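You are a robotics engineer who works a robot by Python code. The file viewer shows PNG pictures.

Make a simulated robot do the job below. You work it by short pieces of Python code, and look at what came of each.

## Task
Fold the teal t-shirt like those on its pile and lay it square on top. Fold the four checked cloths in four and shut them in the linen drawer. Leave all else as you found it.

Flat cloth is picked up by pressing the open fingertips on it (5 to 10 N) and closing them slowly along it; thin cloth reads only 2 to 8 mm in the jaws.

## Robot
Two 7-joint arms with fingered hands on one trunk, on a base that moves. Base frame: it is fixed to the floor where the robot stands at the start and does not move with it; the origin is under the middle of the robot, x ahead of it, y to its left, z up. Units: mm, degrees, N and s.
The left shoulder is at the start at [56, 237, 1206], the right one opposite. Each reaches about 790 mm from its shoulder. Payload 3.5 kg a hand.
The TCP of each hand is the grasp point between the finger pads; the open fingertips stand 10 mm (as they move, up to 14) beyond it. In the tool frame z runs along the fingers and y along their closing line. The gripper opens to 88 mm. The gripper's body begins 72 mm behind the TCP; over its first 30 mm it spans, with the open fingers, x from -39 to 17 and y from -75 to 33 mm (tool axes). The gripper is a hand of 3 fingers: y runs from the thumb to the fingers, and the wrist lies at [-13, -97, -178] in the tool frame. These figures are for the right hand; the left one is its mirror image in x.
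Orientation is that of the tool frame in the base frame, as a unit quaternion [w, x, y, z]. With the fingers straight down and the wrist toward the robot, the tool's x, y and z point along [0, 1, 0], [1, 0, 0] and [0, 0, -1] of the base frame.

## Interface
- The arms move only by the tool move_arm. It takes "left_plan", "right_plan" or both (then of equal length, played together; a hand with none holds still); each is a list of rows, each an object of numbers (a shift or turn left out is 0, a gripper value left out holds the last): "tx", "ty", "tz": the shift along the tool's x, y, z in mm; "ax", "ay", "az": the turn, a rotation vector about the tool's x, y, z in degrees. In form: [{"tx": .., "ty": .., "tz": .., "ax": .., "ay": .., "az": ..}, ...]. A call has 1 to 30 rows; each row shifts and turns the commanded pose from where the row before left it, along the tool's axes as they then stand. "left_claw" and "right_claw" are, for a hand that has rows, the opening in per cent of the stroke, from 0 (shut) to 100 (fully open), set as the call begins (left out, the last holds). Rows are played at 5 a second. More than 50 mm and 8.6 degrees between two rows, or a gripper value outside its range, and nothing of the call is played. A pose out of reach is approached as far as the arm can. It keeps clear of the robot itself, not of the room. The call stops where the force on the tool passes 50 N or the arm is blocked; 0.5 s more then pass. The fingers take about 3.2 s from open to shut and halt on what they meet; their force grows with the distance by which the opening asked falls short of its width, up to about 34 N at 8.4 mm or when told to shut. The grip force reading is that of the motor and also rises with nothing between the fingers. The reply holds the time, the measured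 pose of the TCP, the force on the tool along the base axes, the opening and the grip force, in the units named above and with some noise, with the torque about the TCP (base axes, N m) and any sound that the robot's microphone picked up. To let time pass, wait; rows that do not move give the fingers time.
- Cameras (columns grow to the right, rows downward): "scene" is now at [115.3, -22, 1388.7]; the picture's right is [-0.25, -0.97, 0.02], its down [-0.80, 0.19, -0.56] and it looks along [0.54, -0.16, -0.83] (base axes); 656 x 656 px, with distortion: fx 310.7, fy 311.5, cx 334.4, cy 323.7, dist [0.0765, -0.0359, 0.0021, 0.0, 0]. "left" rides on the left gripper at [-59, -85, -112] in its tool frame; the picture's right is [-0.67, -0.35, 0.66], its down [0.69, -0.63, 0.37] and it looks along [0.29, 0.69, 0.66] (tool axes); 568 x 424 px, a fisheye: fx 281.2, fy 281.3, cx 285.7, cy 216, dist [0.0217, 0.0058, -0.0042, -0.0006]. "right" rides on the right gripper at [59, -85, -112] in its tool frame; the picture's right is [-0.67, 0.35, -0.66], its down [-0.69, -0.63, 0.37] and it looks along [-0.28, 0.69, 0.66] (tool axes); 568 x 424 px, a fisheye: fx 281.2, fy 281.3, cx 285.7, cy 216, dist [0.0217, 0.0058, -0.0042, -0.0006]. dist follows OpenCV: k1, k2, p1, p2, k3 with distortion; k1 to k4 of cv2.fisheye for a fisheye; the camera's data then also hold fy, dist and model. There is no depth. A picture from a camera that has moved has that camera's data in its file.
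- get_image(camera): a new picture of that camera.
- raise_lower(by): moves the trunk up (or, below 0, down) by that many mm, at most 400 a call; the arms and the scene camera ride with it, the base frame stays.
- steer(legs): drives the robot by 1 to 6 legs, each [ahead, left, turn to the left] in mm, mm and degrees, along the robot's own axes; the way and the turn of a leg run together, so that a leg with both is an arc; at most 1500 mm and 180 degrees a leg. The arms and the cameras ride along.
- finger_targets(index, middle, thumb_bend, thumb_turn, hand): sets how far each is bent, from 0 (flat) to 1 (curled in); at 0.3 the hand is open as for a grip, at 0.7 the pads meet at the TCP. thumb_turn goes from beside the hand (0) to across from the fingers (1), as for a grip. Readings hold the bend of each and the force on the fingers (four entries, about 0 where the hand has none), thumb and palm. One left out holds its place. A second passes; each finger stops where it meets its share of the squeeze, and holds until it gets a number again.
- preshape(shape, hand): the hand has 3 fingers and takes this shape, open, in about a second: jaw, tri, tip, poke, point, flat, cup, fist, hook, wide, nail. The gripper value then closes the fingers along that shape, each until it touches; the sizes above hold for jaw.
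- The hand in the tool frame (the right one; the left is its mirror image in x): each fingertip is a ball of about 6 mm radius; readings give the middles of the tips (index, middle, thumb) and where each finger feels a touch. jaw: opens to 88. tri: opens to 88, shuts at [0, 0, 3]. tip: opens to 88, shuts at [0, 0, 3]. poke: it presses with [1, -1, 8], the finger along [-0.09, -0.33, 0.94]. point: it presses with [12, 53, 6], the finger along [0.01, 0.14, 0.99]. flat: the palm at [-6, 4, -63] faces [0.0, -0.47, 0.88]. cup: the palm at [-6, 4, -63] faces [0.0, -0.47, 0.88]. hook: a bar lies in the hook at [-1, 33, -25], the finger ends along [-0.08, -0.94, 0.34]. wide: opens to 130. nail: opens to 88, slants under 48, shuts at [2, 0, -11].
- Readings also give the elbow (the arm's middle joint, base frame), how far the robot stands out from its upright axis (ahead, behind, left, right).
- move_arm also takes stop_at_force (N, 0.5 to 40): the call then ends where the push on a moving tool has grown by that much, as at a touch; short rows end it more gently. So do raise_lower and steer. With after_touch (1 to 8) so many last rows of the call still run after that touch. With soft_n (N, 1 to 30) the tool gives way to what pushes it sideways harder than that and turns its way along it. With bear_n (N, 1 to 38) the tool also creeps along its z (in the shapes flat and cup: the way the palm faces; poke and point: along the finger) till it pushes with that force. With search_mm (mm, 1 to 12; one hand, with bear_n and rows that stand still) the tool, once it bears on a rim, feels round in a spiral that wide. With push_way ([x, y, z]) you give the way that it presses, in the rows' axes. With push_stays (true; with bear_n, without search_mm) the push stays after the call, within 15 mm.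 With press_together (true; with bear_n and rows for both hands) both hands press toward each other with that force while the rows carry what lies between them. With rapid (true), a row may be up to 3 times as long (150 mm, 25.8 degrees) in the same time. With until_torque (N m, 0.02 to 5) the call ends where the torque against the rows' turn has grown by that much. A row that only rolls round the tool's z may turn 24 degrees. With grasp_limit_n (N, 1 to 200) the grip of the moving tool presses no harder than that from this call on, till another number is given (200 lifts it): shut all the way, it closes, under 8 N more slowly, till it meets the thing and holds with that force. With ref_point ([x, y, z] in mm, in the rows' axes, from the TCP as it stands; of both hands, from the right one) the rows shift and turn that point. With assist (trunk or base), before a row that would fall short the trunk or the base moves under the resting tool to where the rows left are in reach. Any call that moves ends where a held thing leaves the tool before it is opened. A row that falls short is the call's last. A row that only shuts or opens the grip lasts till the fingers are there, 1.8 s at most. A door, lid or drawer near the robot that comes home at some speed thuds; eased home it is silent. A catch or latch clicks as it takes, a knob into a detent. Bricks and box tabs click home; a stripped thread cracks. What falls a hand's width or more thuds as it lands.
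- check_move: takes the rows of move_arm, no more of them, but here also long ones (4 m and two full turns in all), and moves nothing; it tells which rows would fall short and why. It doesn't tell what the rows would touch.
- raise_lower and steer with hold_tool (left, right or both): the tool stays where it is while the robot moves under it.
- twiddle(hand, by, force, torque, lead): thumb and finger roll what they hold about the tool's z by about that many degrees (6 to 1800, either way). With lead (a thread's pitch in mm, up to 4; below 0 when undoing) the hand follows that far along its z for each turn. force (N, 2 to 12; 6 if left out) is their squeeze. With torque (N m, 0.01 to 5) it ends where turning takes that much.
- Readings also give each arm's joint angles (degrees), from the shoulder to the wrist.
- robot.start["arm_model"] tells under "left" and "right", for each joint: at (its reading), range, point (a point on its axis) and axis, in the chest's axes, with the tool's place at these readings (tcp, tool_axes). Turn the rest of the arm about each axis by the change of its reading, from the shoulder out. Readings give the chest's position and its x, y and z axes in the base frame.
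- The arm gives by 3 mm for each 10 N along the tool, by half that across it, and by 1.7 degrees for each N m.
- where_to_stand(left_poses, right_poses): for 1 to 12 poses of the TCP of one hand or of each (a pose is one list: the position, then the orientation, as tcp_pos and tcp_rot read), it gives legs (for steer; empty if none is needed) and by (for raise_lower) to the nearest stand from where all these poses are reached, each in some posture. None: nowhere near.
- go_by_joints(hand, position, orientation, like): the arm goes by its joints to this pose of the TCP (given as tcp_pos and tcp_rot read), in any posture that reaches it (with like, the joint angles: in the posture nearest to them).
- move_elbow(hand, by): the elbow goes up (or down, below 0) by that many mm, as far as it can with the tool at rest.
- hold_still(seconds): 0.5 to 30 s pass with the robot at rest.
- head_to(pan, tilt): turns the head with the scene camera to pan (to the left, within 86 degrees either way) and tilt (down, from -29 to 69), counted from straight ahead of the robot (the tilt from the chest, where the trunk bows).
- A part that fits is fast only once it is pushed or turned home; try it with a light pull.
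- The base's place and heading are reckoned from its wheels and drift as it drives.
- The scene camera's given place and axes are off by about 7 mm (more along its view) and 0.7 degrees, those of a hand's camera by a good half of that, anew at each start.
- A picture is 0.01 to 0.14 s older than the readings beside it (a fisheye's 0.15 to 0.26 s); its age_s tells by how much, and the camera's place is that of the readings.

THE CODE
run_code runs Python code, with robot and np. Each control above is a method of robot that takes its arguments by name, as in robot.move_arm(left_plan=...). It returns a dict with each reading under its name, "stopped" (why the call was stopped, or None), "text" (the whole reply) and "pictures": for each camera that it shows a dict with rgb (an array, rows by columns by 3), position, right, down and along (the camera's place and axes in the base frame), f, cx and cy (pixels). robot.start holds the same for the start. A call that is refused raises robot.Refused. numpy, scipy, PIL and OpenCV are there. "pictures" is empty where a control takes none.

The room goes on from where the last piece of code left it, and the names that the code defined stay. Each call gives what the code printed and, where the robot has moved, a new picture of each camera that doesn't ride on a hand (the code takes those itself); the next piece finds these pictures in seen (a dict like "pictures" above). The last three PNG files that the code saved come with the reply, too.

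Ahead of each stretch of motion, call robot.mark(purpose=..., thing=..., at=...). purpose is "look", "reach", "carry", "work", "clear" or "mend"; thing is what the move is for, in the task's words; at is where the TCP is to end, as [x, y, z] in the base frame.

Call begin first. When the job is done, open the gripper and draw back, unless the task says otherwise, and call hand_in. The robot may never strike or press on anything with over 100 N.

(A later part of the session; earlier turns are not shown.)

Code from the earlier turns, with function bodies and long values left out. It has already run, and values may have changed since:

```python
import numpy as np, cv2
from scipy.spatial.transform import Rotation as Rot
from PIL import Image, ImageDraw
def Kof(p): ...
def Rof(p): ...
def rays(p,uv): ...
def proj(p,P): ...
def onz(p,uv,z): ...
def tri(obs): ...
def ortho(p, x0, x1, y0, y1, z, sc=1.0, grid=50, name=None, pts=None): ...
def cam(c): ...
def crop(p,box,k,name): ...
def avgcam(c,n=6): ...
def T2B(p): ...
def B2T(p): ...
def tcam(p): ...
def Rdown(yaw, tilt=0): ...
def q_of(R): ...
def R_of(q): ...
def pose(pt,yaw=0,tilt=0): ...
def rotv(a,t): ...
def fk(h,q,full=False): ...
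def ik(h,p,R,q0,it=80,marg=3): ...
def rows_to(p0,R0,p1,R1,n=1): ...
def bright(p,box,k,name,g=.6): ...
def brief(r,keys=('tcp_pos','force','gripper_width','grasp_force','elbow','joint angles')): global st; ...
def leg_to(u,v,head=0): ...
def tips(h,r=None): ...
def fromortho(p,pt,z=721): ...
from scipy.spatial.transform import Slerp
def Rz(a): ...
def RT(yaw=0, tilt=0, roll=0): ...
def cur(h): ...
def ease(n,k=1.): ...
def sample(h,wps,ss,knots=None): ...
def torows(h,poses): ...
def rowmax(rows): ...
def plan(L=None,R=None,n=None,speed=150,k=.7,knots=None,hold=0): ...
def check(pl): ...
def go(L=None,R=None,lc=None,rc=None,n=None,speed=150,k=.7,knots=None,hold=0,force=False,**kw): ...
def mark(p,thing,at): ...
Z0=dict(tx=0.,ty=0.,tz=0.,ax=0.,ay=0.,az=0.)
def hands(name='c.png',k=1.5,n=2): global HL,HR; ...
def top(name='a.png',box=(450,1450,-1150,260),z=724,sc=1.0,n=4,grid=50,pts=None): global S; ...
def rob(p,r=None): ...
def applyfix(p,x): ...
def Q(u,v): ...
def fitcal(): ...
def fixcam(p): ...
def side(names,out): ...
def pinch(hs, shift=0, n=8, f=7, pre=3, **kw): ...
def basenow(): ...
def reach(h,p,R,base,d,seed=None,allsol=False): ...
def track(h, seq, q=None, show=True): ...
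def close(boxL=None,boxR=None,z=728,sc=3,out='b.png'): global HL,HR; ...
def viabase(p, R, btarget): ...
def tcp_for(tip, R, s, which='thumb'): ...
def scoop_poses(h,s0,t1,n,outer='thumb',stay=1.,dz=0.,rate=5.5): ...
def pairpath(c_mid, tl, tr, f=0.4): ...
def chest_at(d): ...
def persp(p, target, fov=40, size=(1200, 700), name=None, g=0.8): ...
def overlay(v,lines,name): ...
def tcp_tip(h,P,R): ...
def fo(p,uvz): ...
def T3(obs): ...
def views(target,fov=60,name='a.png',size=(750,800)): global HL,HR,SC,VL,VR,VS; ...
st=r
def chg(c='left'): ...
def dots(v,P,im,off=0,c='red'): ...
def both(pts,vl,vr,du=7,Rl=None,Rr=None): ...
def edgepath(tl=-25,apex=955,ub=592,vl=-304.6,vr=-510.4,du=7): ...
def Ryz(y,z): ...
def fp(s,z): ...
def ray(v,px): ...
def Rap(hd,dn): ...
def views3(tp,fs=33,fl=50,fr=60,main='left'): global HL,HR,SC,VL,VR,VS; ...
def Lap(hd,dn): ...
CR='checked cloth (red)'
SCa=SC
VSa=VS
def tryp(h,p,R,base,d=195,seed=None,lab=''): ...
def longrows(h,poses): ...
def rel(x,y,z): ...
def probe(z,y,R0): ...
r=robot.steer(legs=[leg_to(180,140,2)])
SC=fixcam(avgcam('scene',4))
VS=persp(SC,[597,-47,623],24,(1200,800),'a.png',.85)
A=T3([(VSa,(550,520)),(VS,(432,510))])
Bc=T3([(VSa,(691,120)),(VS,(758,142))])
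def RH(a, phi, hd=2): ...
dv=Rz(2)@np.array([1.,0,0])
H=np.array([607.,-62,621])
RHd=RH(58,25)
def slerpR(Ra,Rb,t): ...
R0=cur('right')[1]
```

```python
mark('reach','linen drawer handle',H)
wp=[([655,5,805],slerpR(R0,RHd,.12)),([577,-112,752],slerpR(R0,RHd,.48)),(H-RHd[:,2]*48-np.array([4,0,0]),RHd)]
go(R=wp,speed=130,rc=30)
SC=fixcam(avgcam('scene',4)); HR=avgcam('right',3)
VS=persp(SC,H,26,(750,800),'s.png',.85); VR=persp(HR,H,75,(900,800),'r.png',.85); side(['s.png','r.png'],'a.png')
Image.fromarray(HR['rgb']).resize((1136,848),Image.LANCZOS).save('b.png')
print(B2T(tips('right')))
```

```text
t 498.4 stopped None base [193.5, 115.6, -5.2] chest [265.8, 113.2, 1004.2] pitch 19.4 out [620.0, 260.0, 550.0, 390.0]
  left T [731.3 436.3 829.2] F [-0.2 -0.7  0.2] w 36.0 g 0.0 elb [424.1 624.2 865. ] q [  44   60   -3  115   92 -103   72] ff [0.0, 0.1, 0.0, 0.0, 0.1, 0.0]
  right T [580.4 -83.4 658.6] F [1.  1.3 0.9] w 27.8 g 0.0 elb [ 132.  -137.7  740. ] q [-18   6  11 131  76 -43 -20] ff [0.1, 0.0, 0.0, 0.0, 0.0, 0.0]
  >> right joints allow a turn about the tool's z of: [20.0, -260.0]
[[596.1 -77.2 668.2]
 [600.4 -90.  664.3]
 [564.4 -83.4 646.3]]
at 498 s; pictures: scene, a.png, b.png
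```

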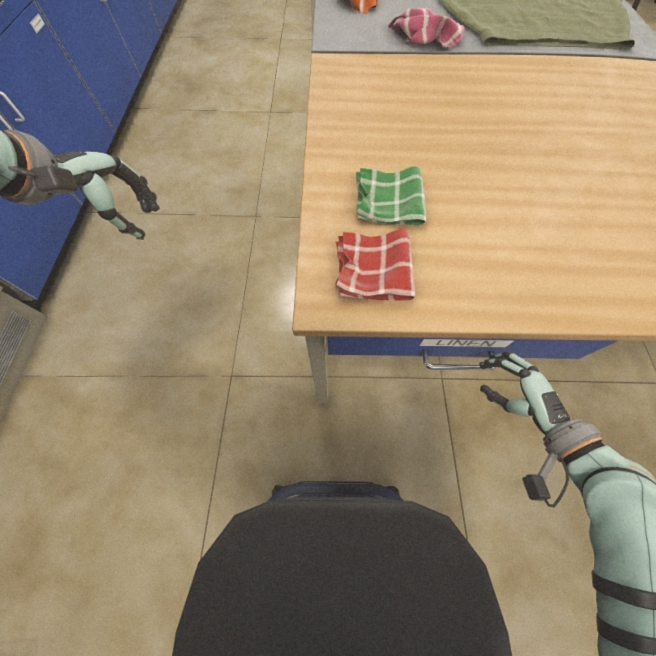

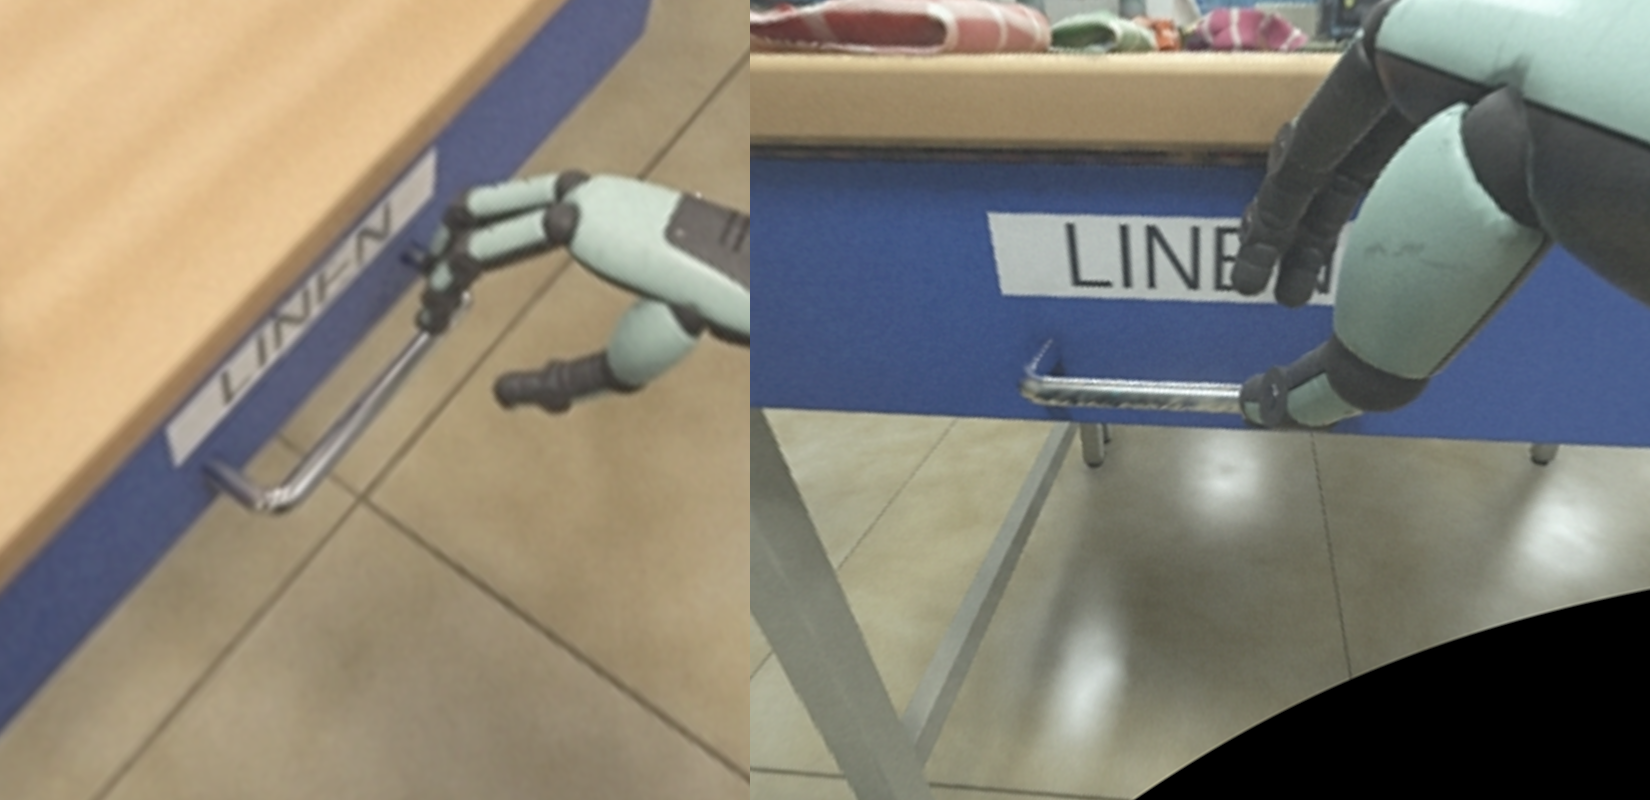

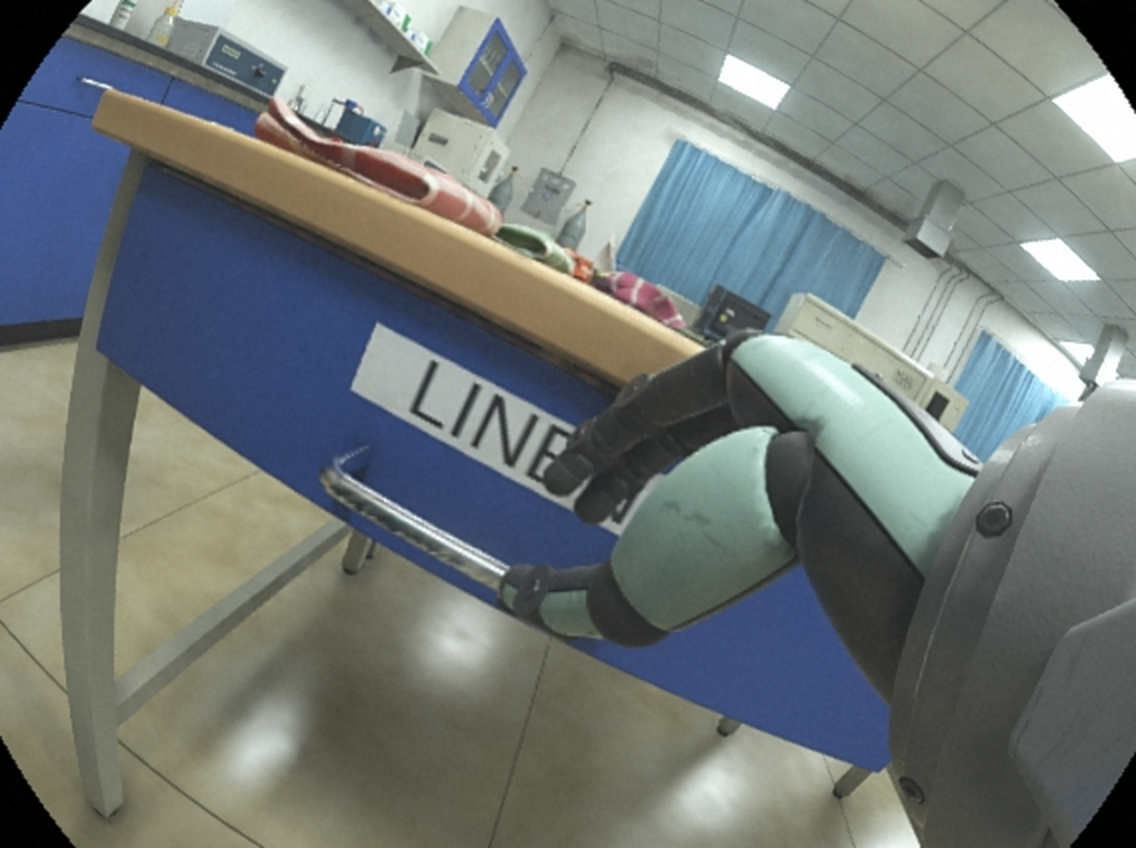

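```python
A=T3([(VS,(274,500)),(VR,(1030-750,388))])
Fa=T3([(VS,(212,468)),(VR,(1055-750,352))])
Lb=T3([(VS,(174,466)),(VR,(1001-750,294))]); Lt=T3([(VS,(165,431)),(VR,(989-750,212))])
print('tips seen'); T3([(VS,(506,393)),(VR,(1258-750,400))]); T3([(VS,(432,320)),(VR,(1252-750,278))])
# bar centre line: intersect planes of both cameras
def plane(view,p1,p2):
    o1,d1=ray(view,p1); o2,d2=ray(view,p2); n=np.cross(d1,d2); n/=np.linalg.norm(n); return B2T(n),B2T(o1)
n1,o1=plane(VS,(300,484),(418,338)); n2,o2=plane(VR,(1070-750,391),(1230-750,398))
for v in (-20,-62):
    M=np.array([n1,n2,[0,1,0]]); print(np.linalg.solve(M,[n1@o1,n2@o2,v]))
```

```text
[606.5  -4.9 622.9] [1.4 1.4]
[634.8  -1.9 621.2] [0.8 0.8]
[635.3  14.3 644.6] [0.8 0.8]
[635.3  14.  673.6] [0. 0.]
tips seen
[563.1 -82.4 649.1] [1.1 1.1]
[595.8 -79.  668.4] [1.5 1.5]
[619.9 -20.  619.6]
[629.5 -62.  617.9]
at 498 s; pictures: none, as the robot has not moved
```

```python
for px in [(274,500),(300,484),(340,435),(380,386),(418,338)]:
    o,d=ray(VS,px); t=(622-o[2])/d[2]; X=o+d*t; print(px,np.round(X,1),B2T(X))
for px in [(1030,388),(1070,391),(1150,394),(1230,398)]:
    o,d=ray(VR,(px[0]-750,px[1])); t=(622-o[2])/d[2]; X=o+d*t; print(px,np.round(X,1),B2T(X))
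```

```text
(274, 500) [607.8  -6.3 622. ] [603.9  68.9 622. ]
(300, 484) [604.9 -17.2 622. ] [602.4  57.7 622. ]
(340, 435) [607.  -41.9 622. ] [607.5  33.4 622. ]
(380, 386) [609.1 -67.4 622. ] [612.8   8.4 622. ]
(418, 338) [611.6 -92.8 622. ] [618.4 -16.5 622. ]
(1030, 388) [606.3  -3.6 622. ] [602.1  71.3 622. ]
(1070, 391) [605.9 -17.8 622. ] [603.5  57.2 622. ]
(1150, 394) [607.2 -45.1 622. ] [608.1  30.3 622. ]
(1230, 398) [607.8 -71.9 622. ] [612.    3.8 622. ]
at 498 s; pictures: none, as the robot has not moved
```

```python
H=np.array([608.,-62,622]); G=H+RHd[:,2]*4-RHd[:,1]*1.5
mark('reach','linen drawer handle',G)
go(R=[(G-RHd[:,2]*22,RHd),(G,RHd)],n=7,rc=23,stop_at_force=8)
if st['stopped'] is None:
    r=robot.move_arm(right_plan=[Z0]*3,right_claw=0,grasp_limit_n=25); brief(r)
SC=fixcam(avgcam('scene',3)); HR=avgcam('right',2)
VS=persp(SC,H,26,(750,800),'s.png',.85); VR=persp(HR,H,60,(900,800),'r.png',.85); side(['s.png','r.png'],'a.png')
print(st['right_fingertips'])
```

```text
t 501.1 stopped None base [193.5, 115.6, -5.2] chest [266.1, 113.2, 1004.3] pitch 19.4 out [620.0, 260.0, 550.0, 370.0]
  left T [731.5 436.3 829. ] F [ 0.4  0.1 -0.5] w 36.0 g 0.1 elb [424.1 624.2 865. ] q [  44   60   -3  115   92 -103   72] ff [0.1, 0.1, 0.0, 0.0, 0.0, 0.1]
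  right T [609.2 -60.4 617.5] F [ 0.7 -0.2  2. ] w 19.9 g 0.0 elb [ 159.8 -166.5  731. ] q [-13  13   2 121  68 -28 -21] ff [0.0, 0.1, 0.0, 0.0, 0.0, 0.1]
  >> right joints allow a turn about the tool's z of: [20.0, -10.0]
t 502.8 stopped None base [193.5, 115.6, -5.2] chest [267.6, 112.7, 1004.1] pitch 19.5 out [620.0, 260.0, 550.0, 370.0]
  left T [732.  436.  829.1] F [-0.9  0.5 -0.1] w 36.0 g 0.1 elb [424.  625.2 865. ] q [  44   60   -3  116   92 -103   72] ff [0.0, 0.0, 0.0, 0.0, 0.0, 0.1]
  right T [610.6 -60.1 613.8] F [ 5.5  0.2 -2.9] w 0.7 g 25.5 elb [ 160.7 -165.4  730. ] q [-13  13   2 121  68 -28 -22] ff [17.4, 5.0, 0.1, 0.0, 22.6, 0.0]
  >> left_mean force: [0.16, 0.23, -0.4]
  >> right_mean force: [2.6, -0.34, 0.85]
  >> right_touch: [[6.1, 5.4, -0.9], [-4.8, 1.0, -2.3], [0.1, -3.1, -4.3]]
  >> right joints allow a turn about the tool's z of: [20.0, -10.0]
[[4.6, 6.4, 3.8], [-7.3, 1.4, 0.9], [-0.5, -3.8, 1.0]]
at 503 s; pictures: scene, a.png
```

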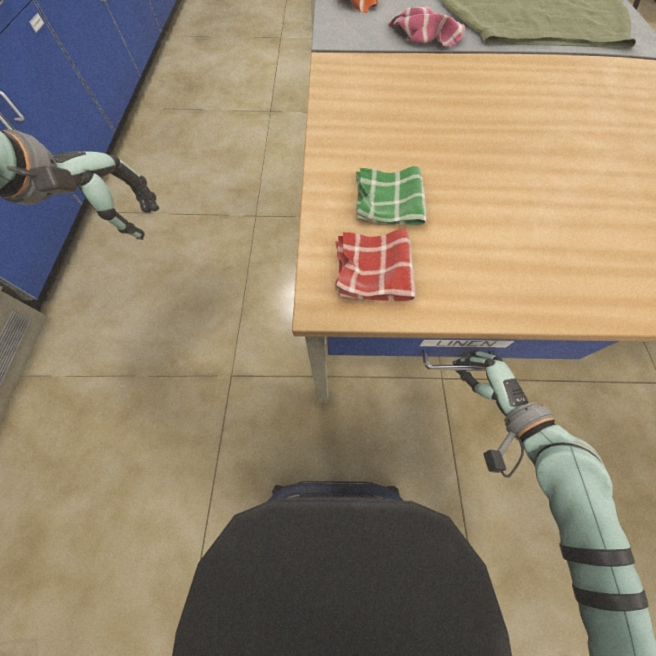

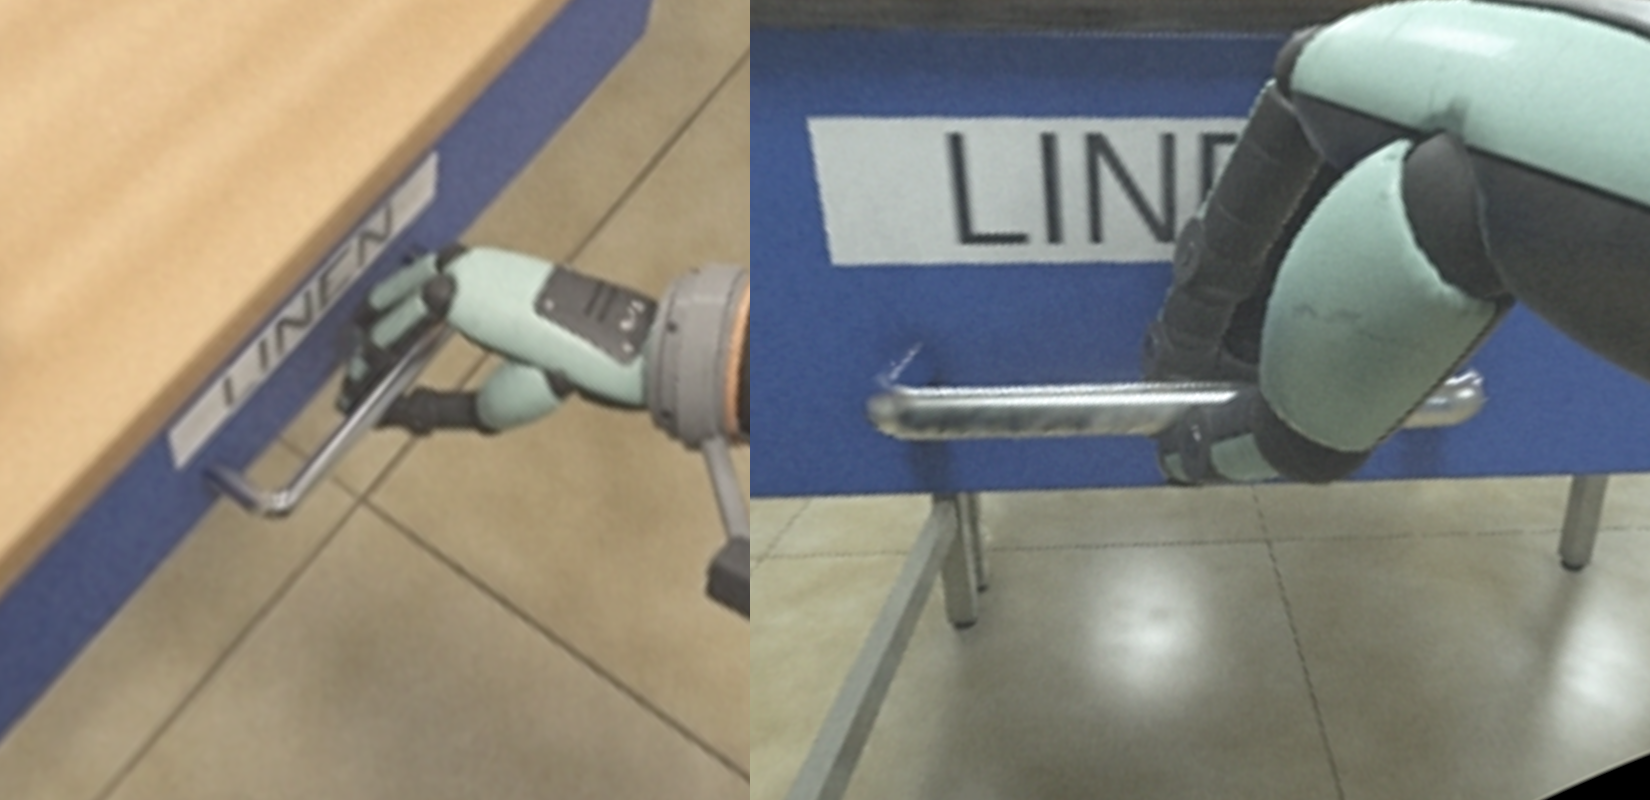

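```python
dv=Rz(2.1)@np.array([1.,0,0])
def straight(h,vec,n,k=.7,hold=0):
    R=cur(h)[1]; d=R.T@np.array(vec,float); s=np.diff(np.r_[0,ease(n,k)])
    return [dict(Z0,tx=float(d[0]*a),ty=float(d[1]*a),tz=float(d[2]*a)) for a in s]+[Z0]*hold
print(ease(5,.7))
rows=straight('right',-dv*220,18)
ok,t=check(dict(right_plan=rows)); print(t)
if ok:
    mark('work','linen drawer',cur('right')[0]-dv*220)
    r=robot.move_arm(right_plan=rows,soft_n=10); brief(r)
    SC=fixcam(avgcam('scene',3)); Image.fromarray(SC['rgb']).resize((1312,1312),Image.LANCZOS).save('s0.png')
    hands('c.png')
```

```text
[0.1 0.4 0.6 0.9 1. ]
every row is in reach
t 506.8 stopped None base [193.5, 115.6, -5.2] chest [267.2, 113.0, 1003.9] pitch 19.5 out [620.0, 260.0, 550.0, 360.0]
  left T [732.  436.2 828.5] F [-0.8 -0.9 -0.2] w 36.0 g 0.0 elb [424.1 624.2 865. ] q [  44   60   -3  115   92 -103   72] ff [0.1, 0.0, 0.0, 0.0, 0.0, 0.1]
  right T [392.6 -68.7 611.2] F [14.4  0.7 -1.3] w 0.2 g 25.1 elb [ 12.7 -86.1 866. ] q [-51   1   3 124 133 -46 -88] ff [21.0, 0.0, 0.0, 0.1, 19.8, 0.0]
  >> right_touch: [[6.1, 6.9, -3.8], -, [-0.1, -0.6, -2.5]]
  >> right joints allow a turn about the tool's z of: [80.0, -160.0]
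at 507 s; pictures: scene, s0.png, c.png
```

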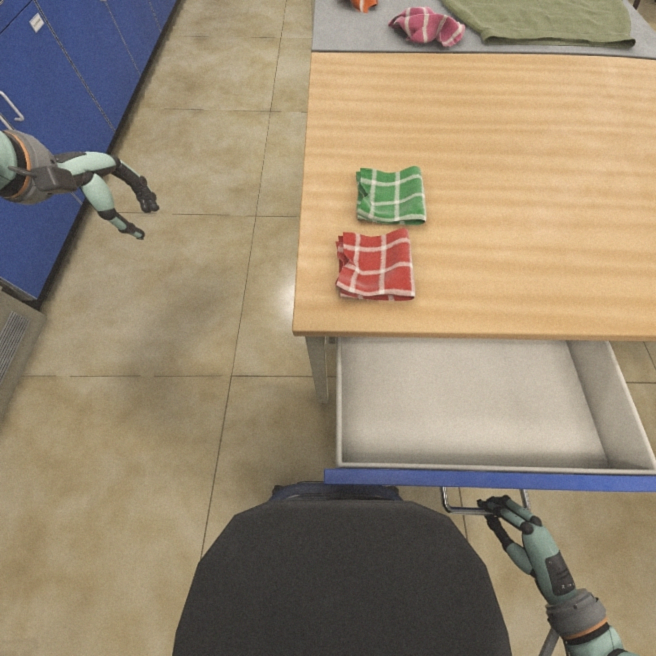

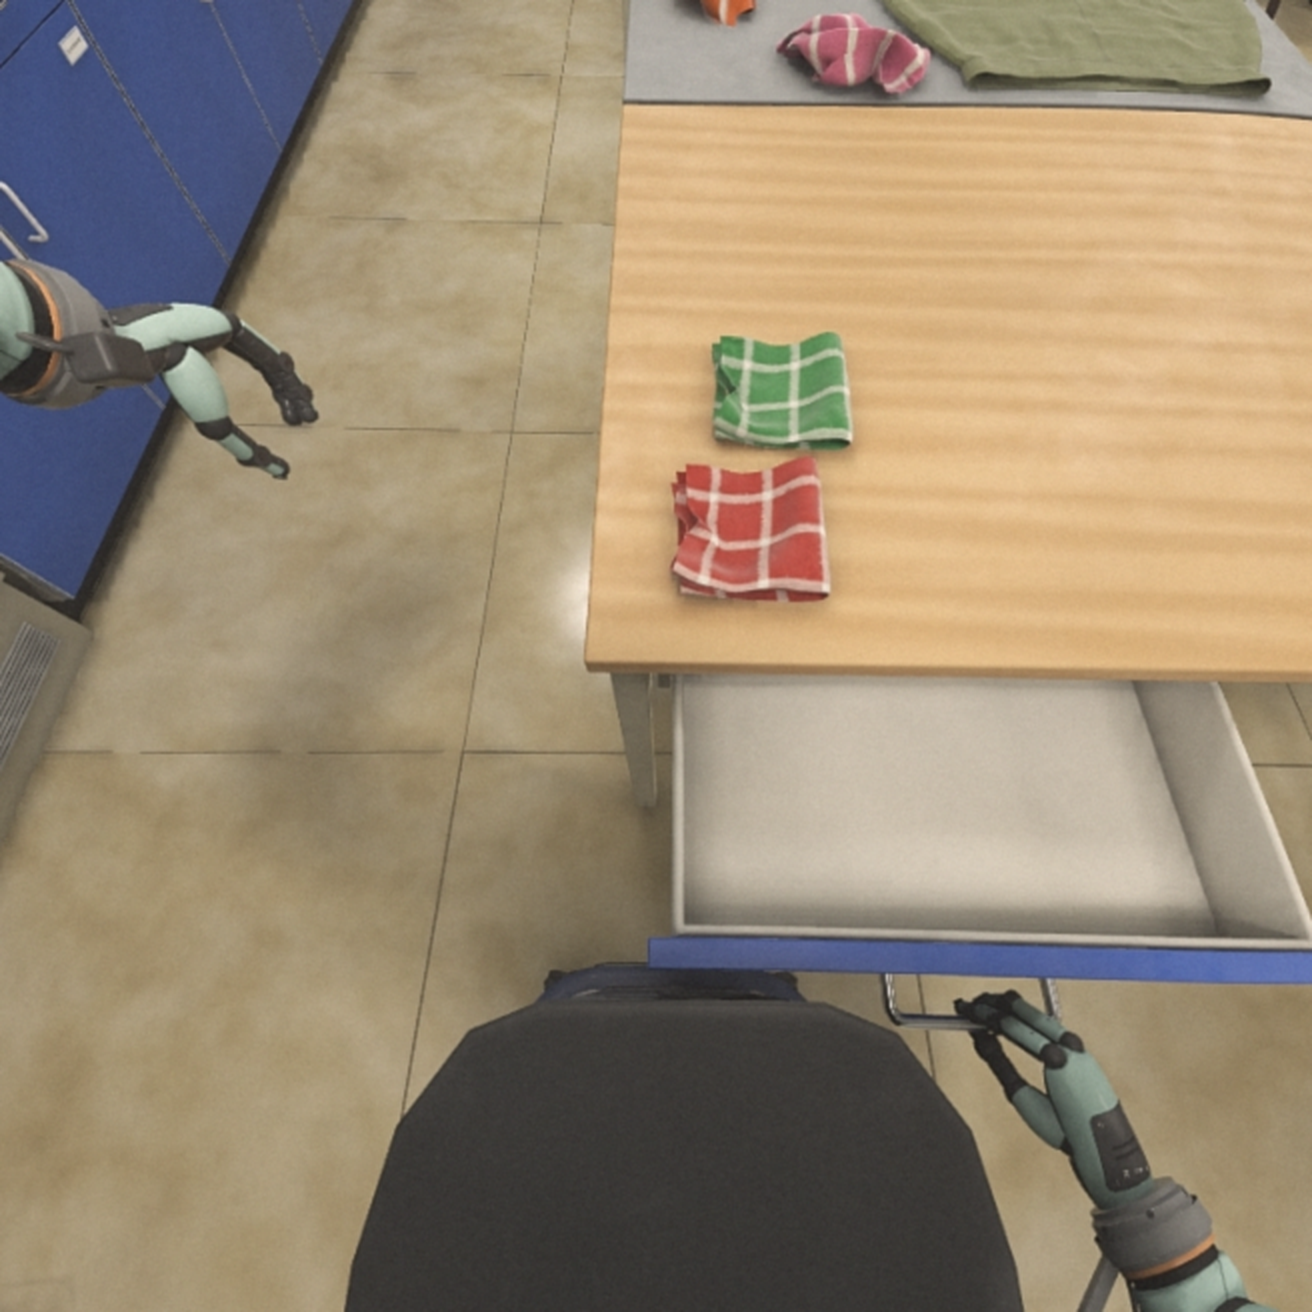

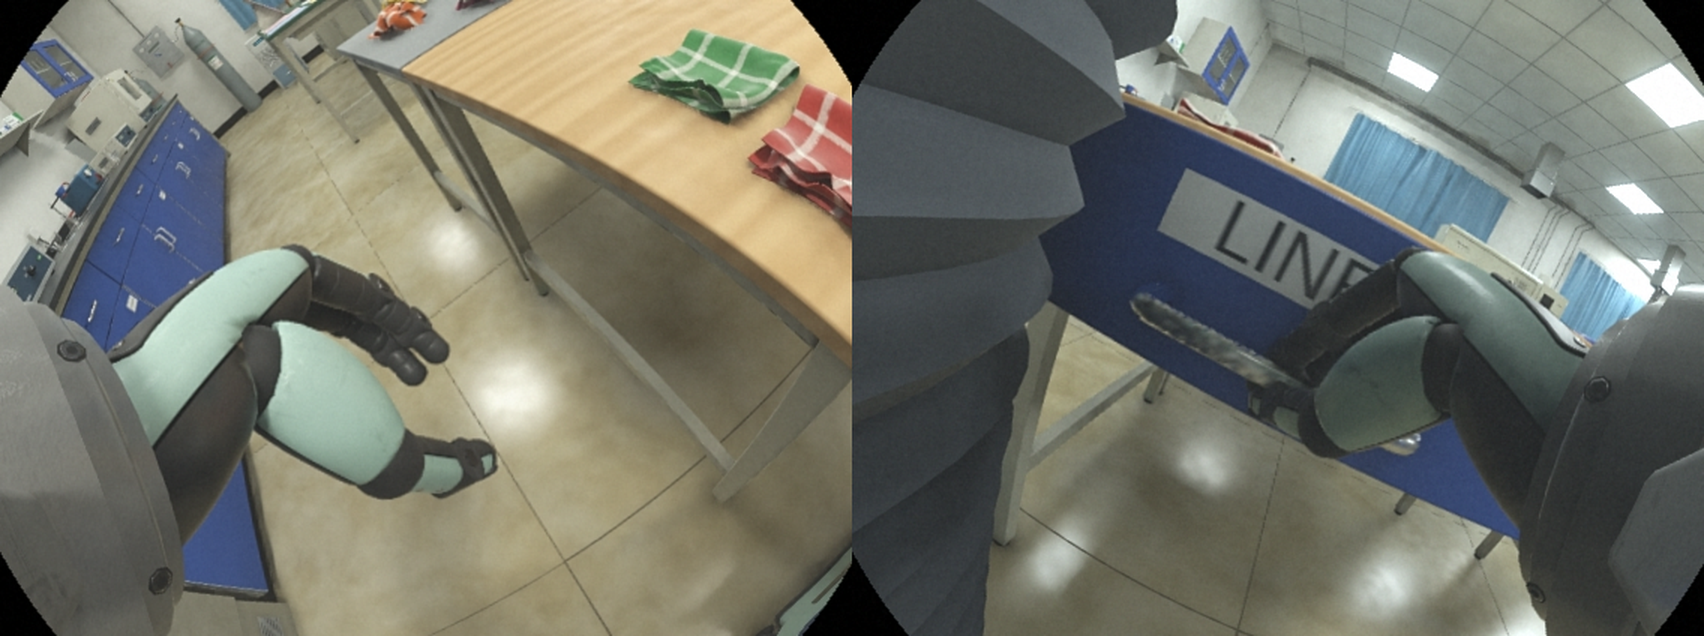

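```python
q=tcam(SC)
def sray(px,SCx=None):
    c=tcam(SC if SCx is None else SCx)
    K=np.array([[c['f'],0,c['cx']],[0,c['fy'],c['cy']],[0,0,1]]); u=cv2.undistortPoints(np.array([[px]],float),K,np.array(c['dist'],float))[0,0]
    d=c['along']+c['right']*u[0]+c['down']*u[1]; return c['position'],d/np.linalg.norm(d)
def sz(px,z): o,d=sray(px); return o+d*(z-o[2])/d[2]
def h2(p): return ((p[0]+.5)/2-.5,(p[1]+.5)/2-.5)
for z in (680,690,695):
    print(z,'panel TL',sz(h2((650,967)),z),sz(h2((650,938)),z),'rim inner L',sz(h2((684,926)),z),sz(h2((683,680)),z),'rim inner R',sz(h2((1305,940)),z),sz(h2((1213,684)),z))
for z in (580,590,600):
    print(z,'floor R',sz(h2((1213,925)),z),sz(h2((1135,684)),z))
ortho(q,400,1020,-330,260,724,sc=2,grid=25,name='a.png')
```

```text
680 panel TL [412.7 166.8 680. ] [430.1 167.9 680. ] rim inner L [438.7 144.5 680. ] [624.4 152.6 680. ] rim inner R [ 456.3 -278.6  680. ] [ 644.  -276.6  680. ]
690 panel TL [412.9 166.5 690. ] [429.9 167.6 690. ] rim inner L [438.3 144.7 690. ] [620.2 152.6 690. ] rim inner R [ 455.6 -269.6  690. ] [ 639.4 -267.7  690. ]
695 panel TL [413.  166.4 695. ] [429.9 167.5 695. ] rim inner L [438.2 144.8 695. ] [618.1 152.6 695. ] rim inner R [ 455.3 -265.1  695. ] [ 637.2 -263.3  695. ]
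580 floor R [ 470.5 -296.1  580. ] [ 685.5 -291.9  580. ]
590 floor R [ 469.7 -288.4  590. ] [ 681.  -284.2  590. ]
600 floor R [ 468.9 -280.7  600. ] [ 676.5 -276.6  600. ]
at 507 s; pictures: a.png
```

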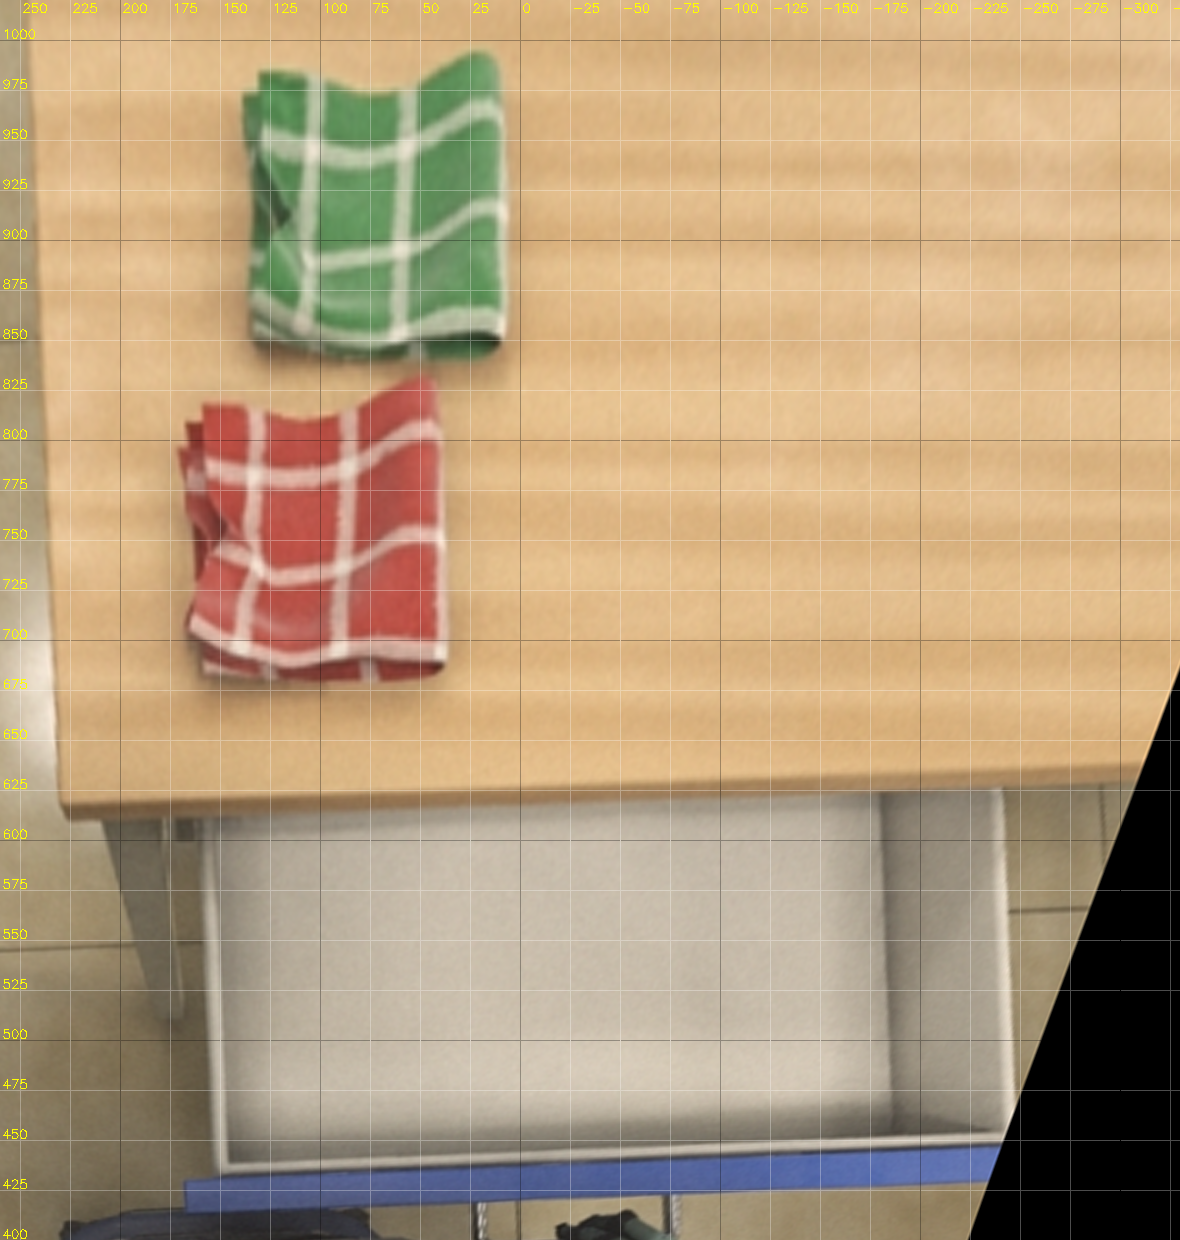

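```python
p0,R0=cur('right'); print(p0, Rot.from_matrix(RHd.T@R0).as_rotvec(degrees=True))
Rg=RT(92,6,-1.5)
Pred=np.array([746,45,775.])
for wp in [
 [(p0-R0[:,2]*38,R0),([385,-165,712],slerpR(R0,Rg,.2)),([500,-190,755],slerpR(R0,Rg,.6)),([640,-70,785],slerpR(R0,Rg,.92)),(Pred,Rg)],
 [(p0-R0[:,2]*38,R0),([385,-150,710],slerpR(R0,Rg,.25)),([490,-160,745],slerpR(R0,Rg,.7)),([630,-60,778],slerpR(R0,Rg,.97)),(Pred,Rg)]]:
    pl=plan(R=wp,speed=140); print(len(pl['right_plan']),check(pl))
    ss=sample('right',wp,np.linspace(0,1,14),None)
    q=track('right',[None]+[(p,Rr,basenow(),195) for p,Rr in ss[1:]])
```

```text
[392.6 -68.7 611.2] [-1.  -0.  -0.4]
28 (True, 'every row is in reach')
right [374.6 -83.5 637.3] err 0.1 q [-56   3   5 128 136 -48 -87] elb [  0.1 -92.2 890.7]
right [ 376.1 -114.5  668.2] err 0.1 q [-57  12  12 132 138 -48 -82] elb [  -3.3 -137.9  908.5]
right [ 381.3 -153.1  699.6] err 0.2 q [-57  21  21 134 144 -51 -77] elb [   2.8 -188.1  928.2]
right [ 394.9 -172.1  722. ] err 0.1 q [-56  31  28 135 146 -54 -73] elb [  21.  -237.5  942.2]
right [ 439.6 -183.9  739.2] err 0.2 q [-51  46  34 134 144 -53 -67] elb [  74.6 -309.1  946.9]
right [ 491.7 -189.8  752.8] err 0.2 q [-42  63  36 129 145 -55 -62] elb [ 151.  -364.6  956.9]
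right [ 532.6 -179.6  764.2] err 0.1 q [-34  75  33 126 146 -56 -59] elb [ 216.  -389.5  971.4]
right [ 572.1 -145.9  775. ] err 0.3 q [-21  89  22 124 146 -51 -57] elb [ 291.1 -398.9  998.9]
right [ 610.1 -102.6  782.7] err 0.1 q [ 20  96 -14 123 144 -49 -52] elb [ 367.7 -390.  1012.5]
right [646.4 -63.7 785. ] err 0.3 q [ 45  83 -30 117 134 -63 -36] elb [ 426.  -371.   962.5]
right [681.1 -28.4 784.2] err 0.1 q [ 57  74 -37 111 129 -69 -30] elb [ 472.7 -342.5  938.1]
right [714.3   7.8 781.3] err 0.1 q [ 66  65 -42 102 127 -74 -27] elb [ 514.1 -306.5  924.2]
right [746.  45. 775.] err 0.1 q [ 72  56 -46  93 125 -77 -27] elb [ 548.7 -264.6  916.2]
30 (True, 'every row is in reach')
right [374.8 -82.6 635.9] err 0.1 q [-55   3   5 128 136 -48 -87] elb [  0.5 -91.7 889.7]
right [ 376.  -110.   666.9] err 0.1 q [-57  12  11 133 137 -48 -82] elb [  -2.8 -140.3  908. ]
right [ 381.5 -142.6  699.2] err 0.2 q [-57  23  20 136 141 -51 -77] elb [   4.9 -194.9  929.4]
right [ 396.1 -153.5  719.3] err 0.1 q [-56  34  27 138 141 -53 -73] elb [  28.2 -250.2  942.9]
right [ 439.9 -158.2  733.2] err 0.2 q [-49  51  31 137 137 -52 -65] elb [  93.1 -325.7  947.6]
right [ 488.4 -160.   744.6] err 0.2 q [-39  68  32 133 138 -55 -59] elb [ 180.5 -377.8  961.5]
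right [ 528.  -148.2  756.4] err 0.2 q [-29  80  27 130 140 -54 -56] elb [ 245.8 -395.4  977.3]
right [ 567.1 -118.3  768.1] err 0.3 q [-10  94  11 127 142 -49 -56] elb [ 322.6 -396.9 1009.3]
right [605.3 -82.  776.2] err 0.3 q [ 30  90 -20 124 136 -57 -43] elb [ 385.8 -386.2  984.1]
right [642.1 -50.1 778. ] err 0.2 q [ 48  79 -31 118 131 -68 -33] elb [ 438.9 -363.   947.2]
right [677.8 -19.6 777.8] err 0.1 q [ 57  71 -37 111 128 -72 -28] elb [ 480.  -335.   927.7]
right [712.5  12.1 777. ] err 0.1 q [ 65  63 -41 102 126 -76 -26] elb [ 516.5 -301.4  916.7]
right [746.  45. 775.] err 0.1 q [ 71  55 -44  93 125 -78 -26] elb [ 548.  -263.1  911.3]
at 507 s; pictures: scene
```

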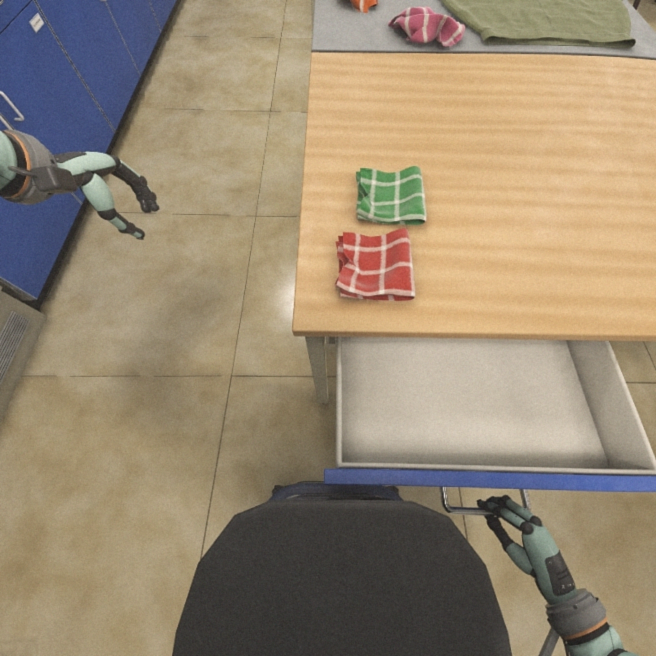

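```python
mark('clear','linen drawer handle',p0-R0[:,2]*38)
r=robot.move_arm(right_plan=[Z0]*2,right_claw=30); brief(r)
print(st['right_fingertips'])
p0,R0=cur('right')
mark('reach',CR,[746,45,732])
wp=[(p0-R0[:,2]*38+R0[:,1]*4,R0),([384,-160,714],slerpR(R0,Rg,.22)),([497,-180,754],slerpR(R0,Rg,.63)),([636,-66,784],slerpR(R0,Rg,.94)),(Pred,Rg)]
go(R=wp,speed=140,rc=33)
views3([746,45,730],fs=24,fr=70,main='right')
close(None,(660,860,-20,200),z=735,sc=4)
```

```text
t 509.0 stopped None base [193.5, 115.6, -5.2] chest [265.0, 113.7, 1004.1] pitch 19.4 out [620.0, 260.0, 550.0, 360.0]
  left T [731.1 436.6 829. ] F [-1.3 -2.1  0.7] w 36.0 g 0.0 elb [424.1 624.2 864. ] q [  45   59   -3  115   92 -103   72] ff [0.0, 0.0, 0.1, 0.1, 0.0, 0.1]
  right T [391.1 -68.7 611.3] F [-1.2  1.4  0.5] w 25.0 g 0.0 elb [ 12.7 -86.1 866. ] q [-51   1   3 124 133 -46 -88] ff [0.0, 2.4, 0.0, 0.0, 0.0, 0.0]
  >> left_mean force: [-1.36, -1.9, 0.58]
  >> right_mean force: [3.19, 0.25, -0.12]
  >> right_touch: [-, [-10.8, 35.2, -1.9], -]
  >> right joints allow a turn about the tool's z of: [80.0, -160.0]
[[5.1, 19.7, 3.4], [-9.6, 18.0, 2.3], [0.0, -20.1, 3.2]]
t 515.1 stopped None base [193.5, 115.6, -5.2] chest [268.2, 112.9, 1002.9] pitch 19.6 out [620.0, 260.0, 550.0, 500.0]
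  left T [731.4 436.1 829.1] F [-0.8 -1.4  0.3] w 36.0 g 0.0 elb [424.  625.2 865. ] q [  44   60   -3  116   93 -103   72] ff [0.0, 0.0, 0.0, 0.0, 0.0, 0.0]
  right T [743.3  43.6 778.8] F [ 0.6 -0.6  0. ] w 27.8 g 0.0 elb [ 544.3 -267.8  908. ] q [ 70  56 -41  96 124 -80 -24] ff [0.1, 0.0, 0.0, 0.1, 0.0, 0.0]
  >> right joints allow a turn about the tool's z of: [130.0, -70.0]
at 515 s; pictures: scene, l.png, a.png, b.png
```

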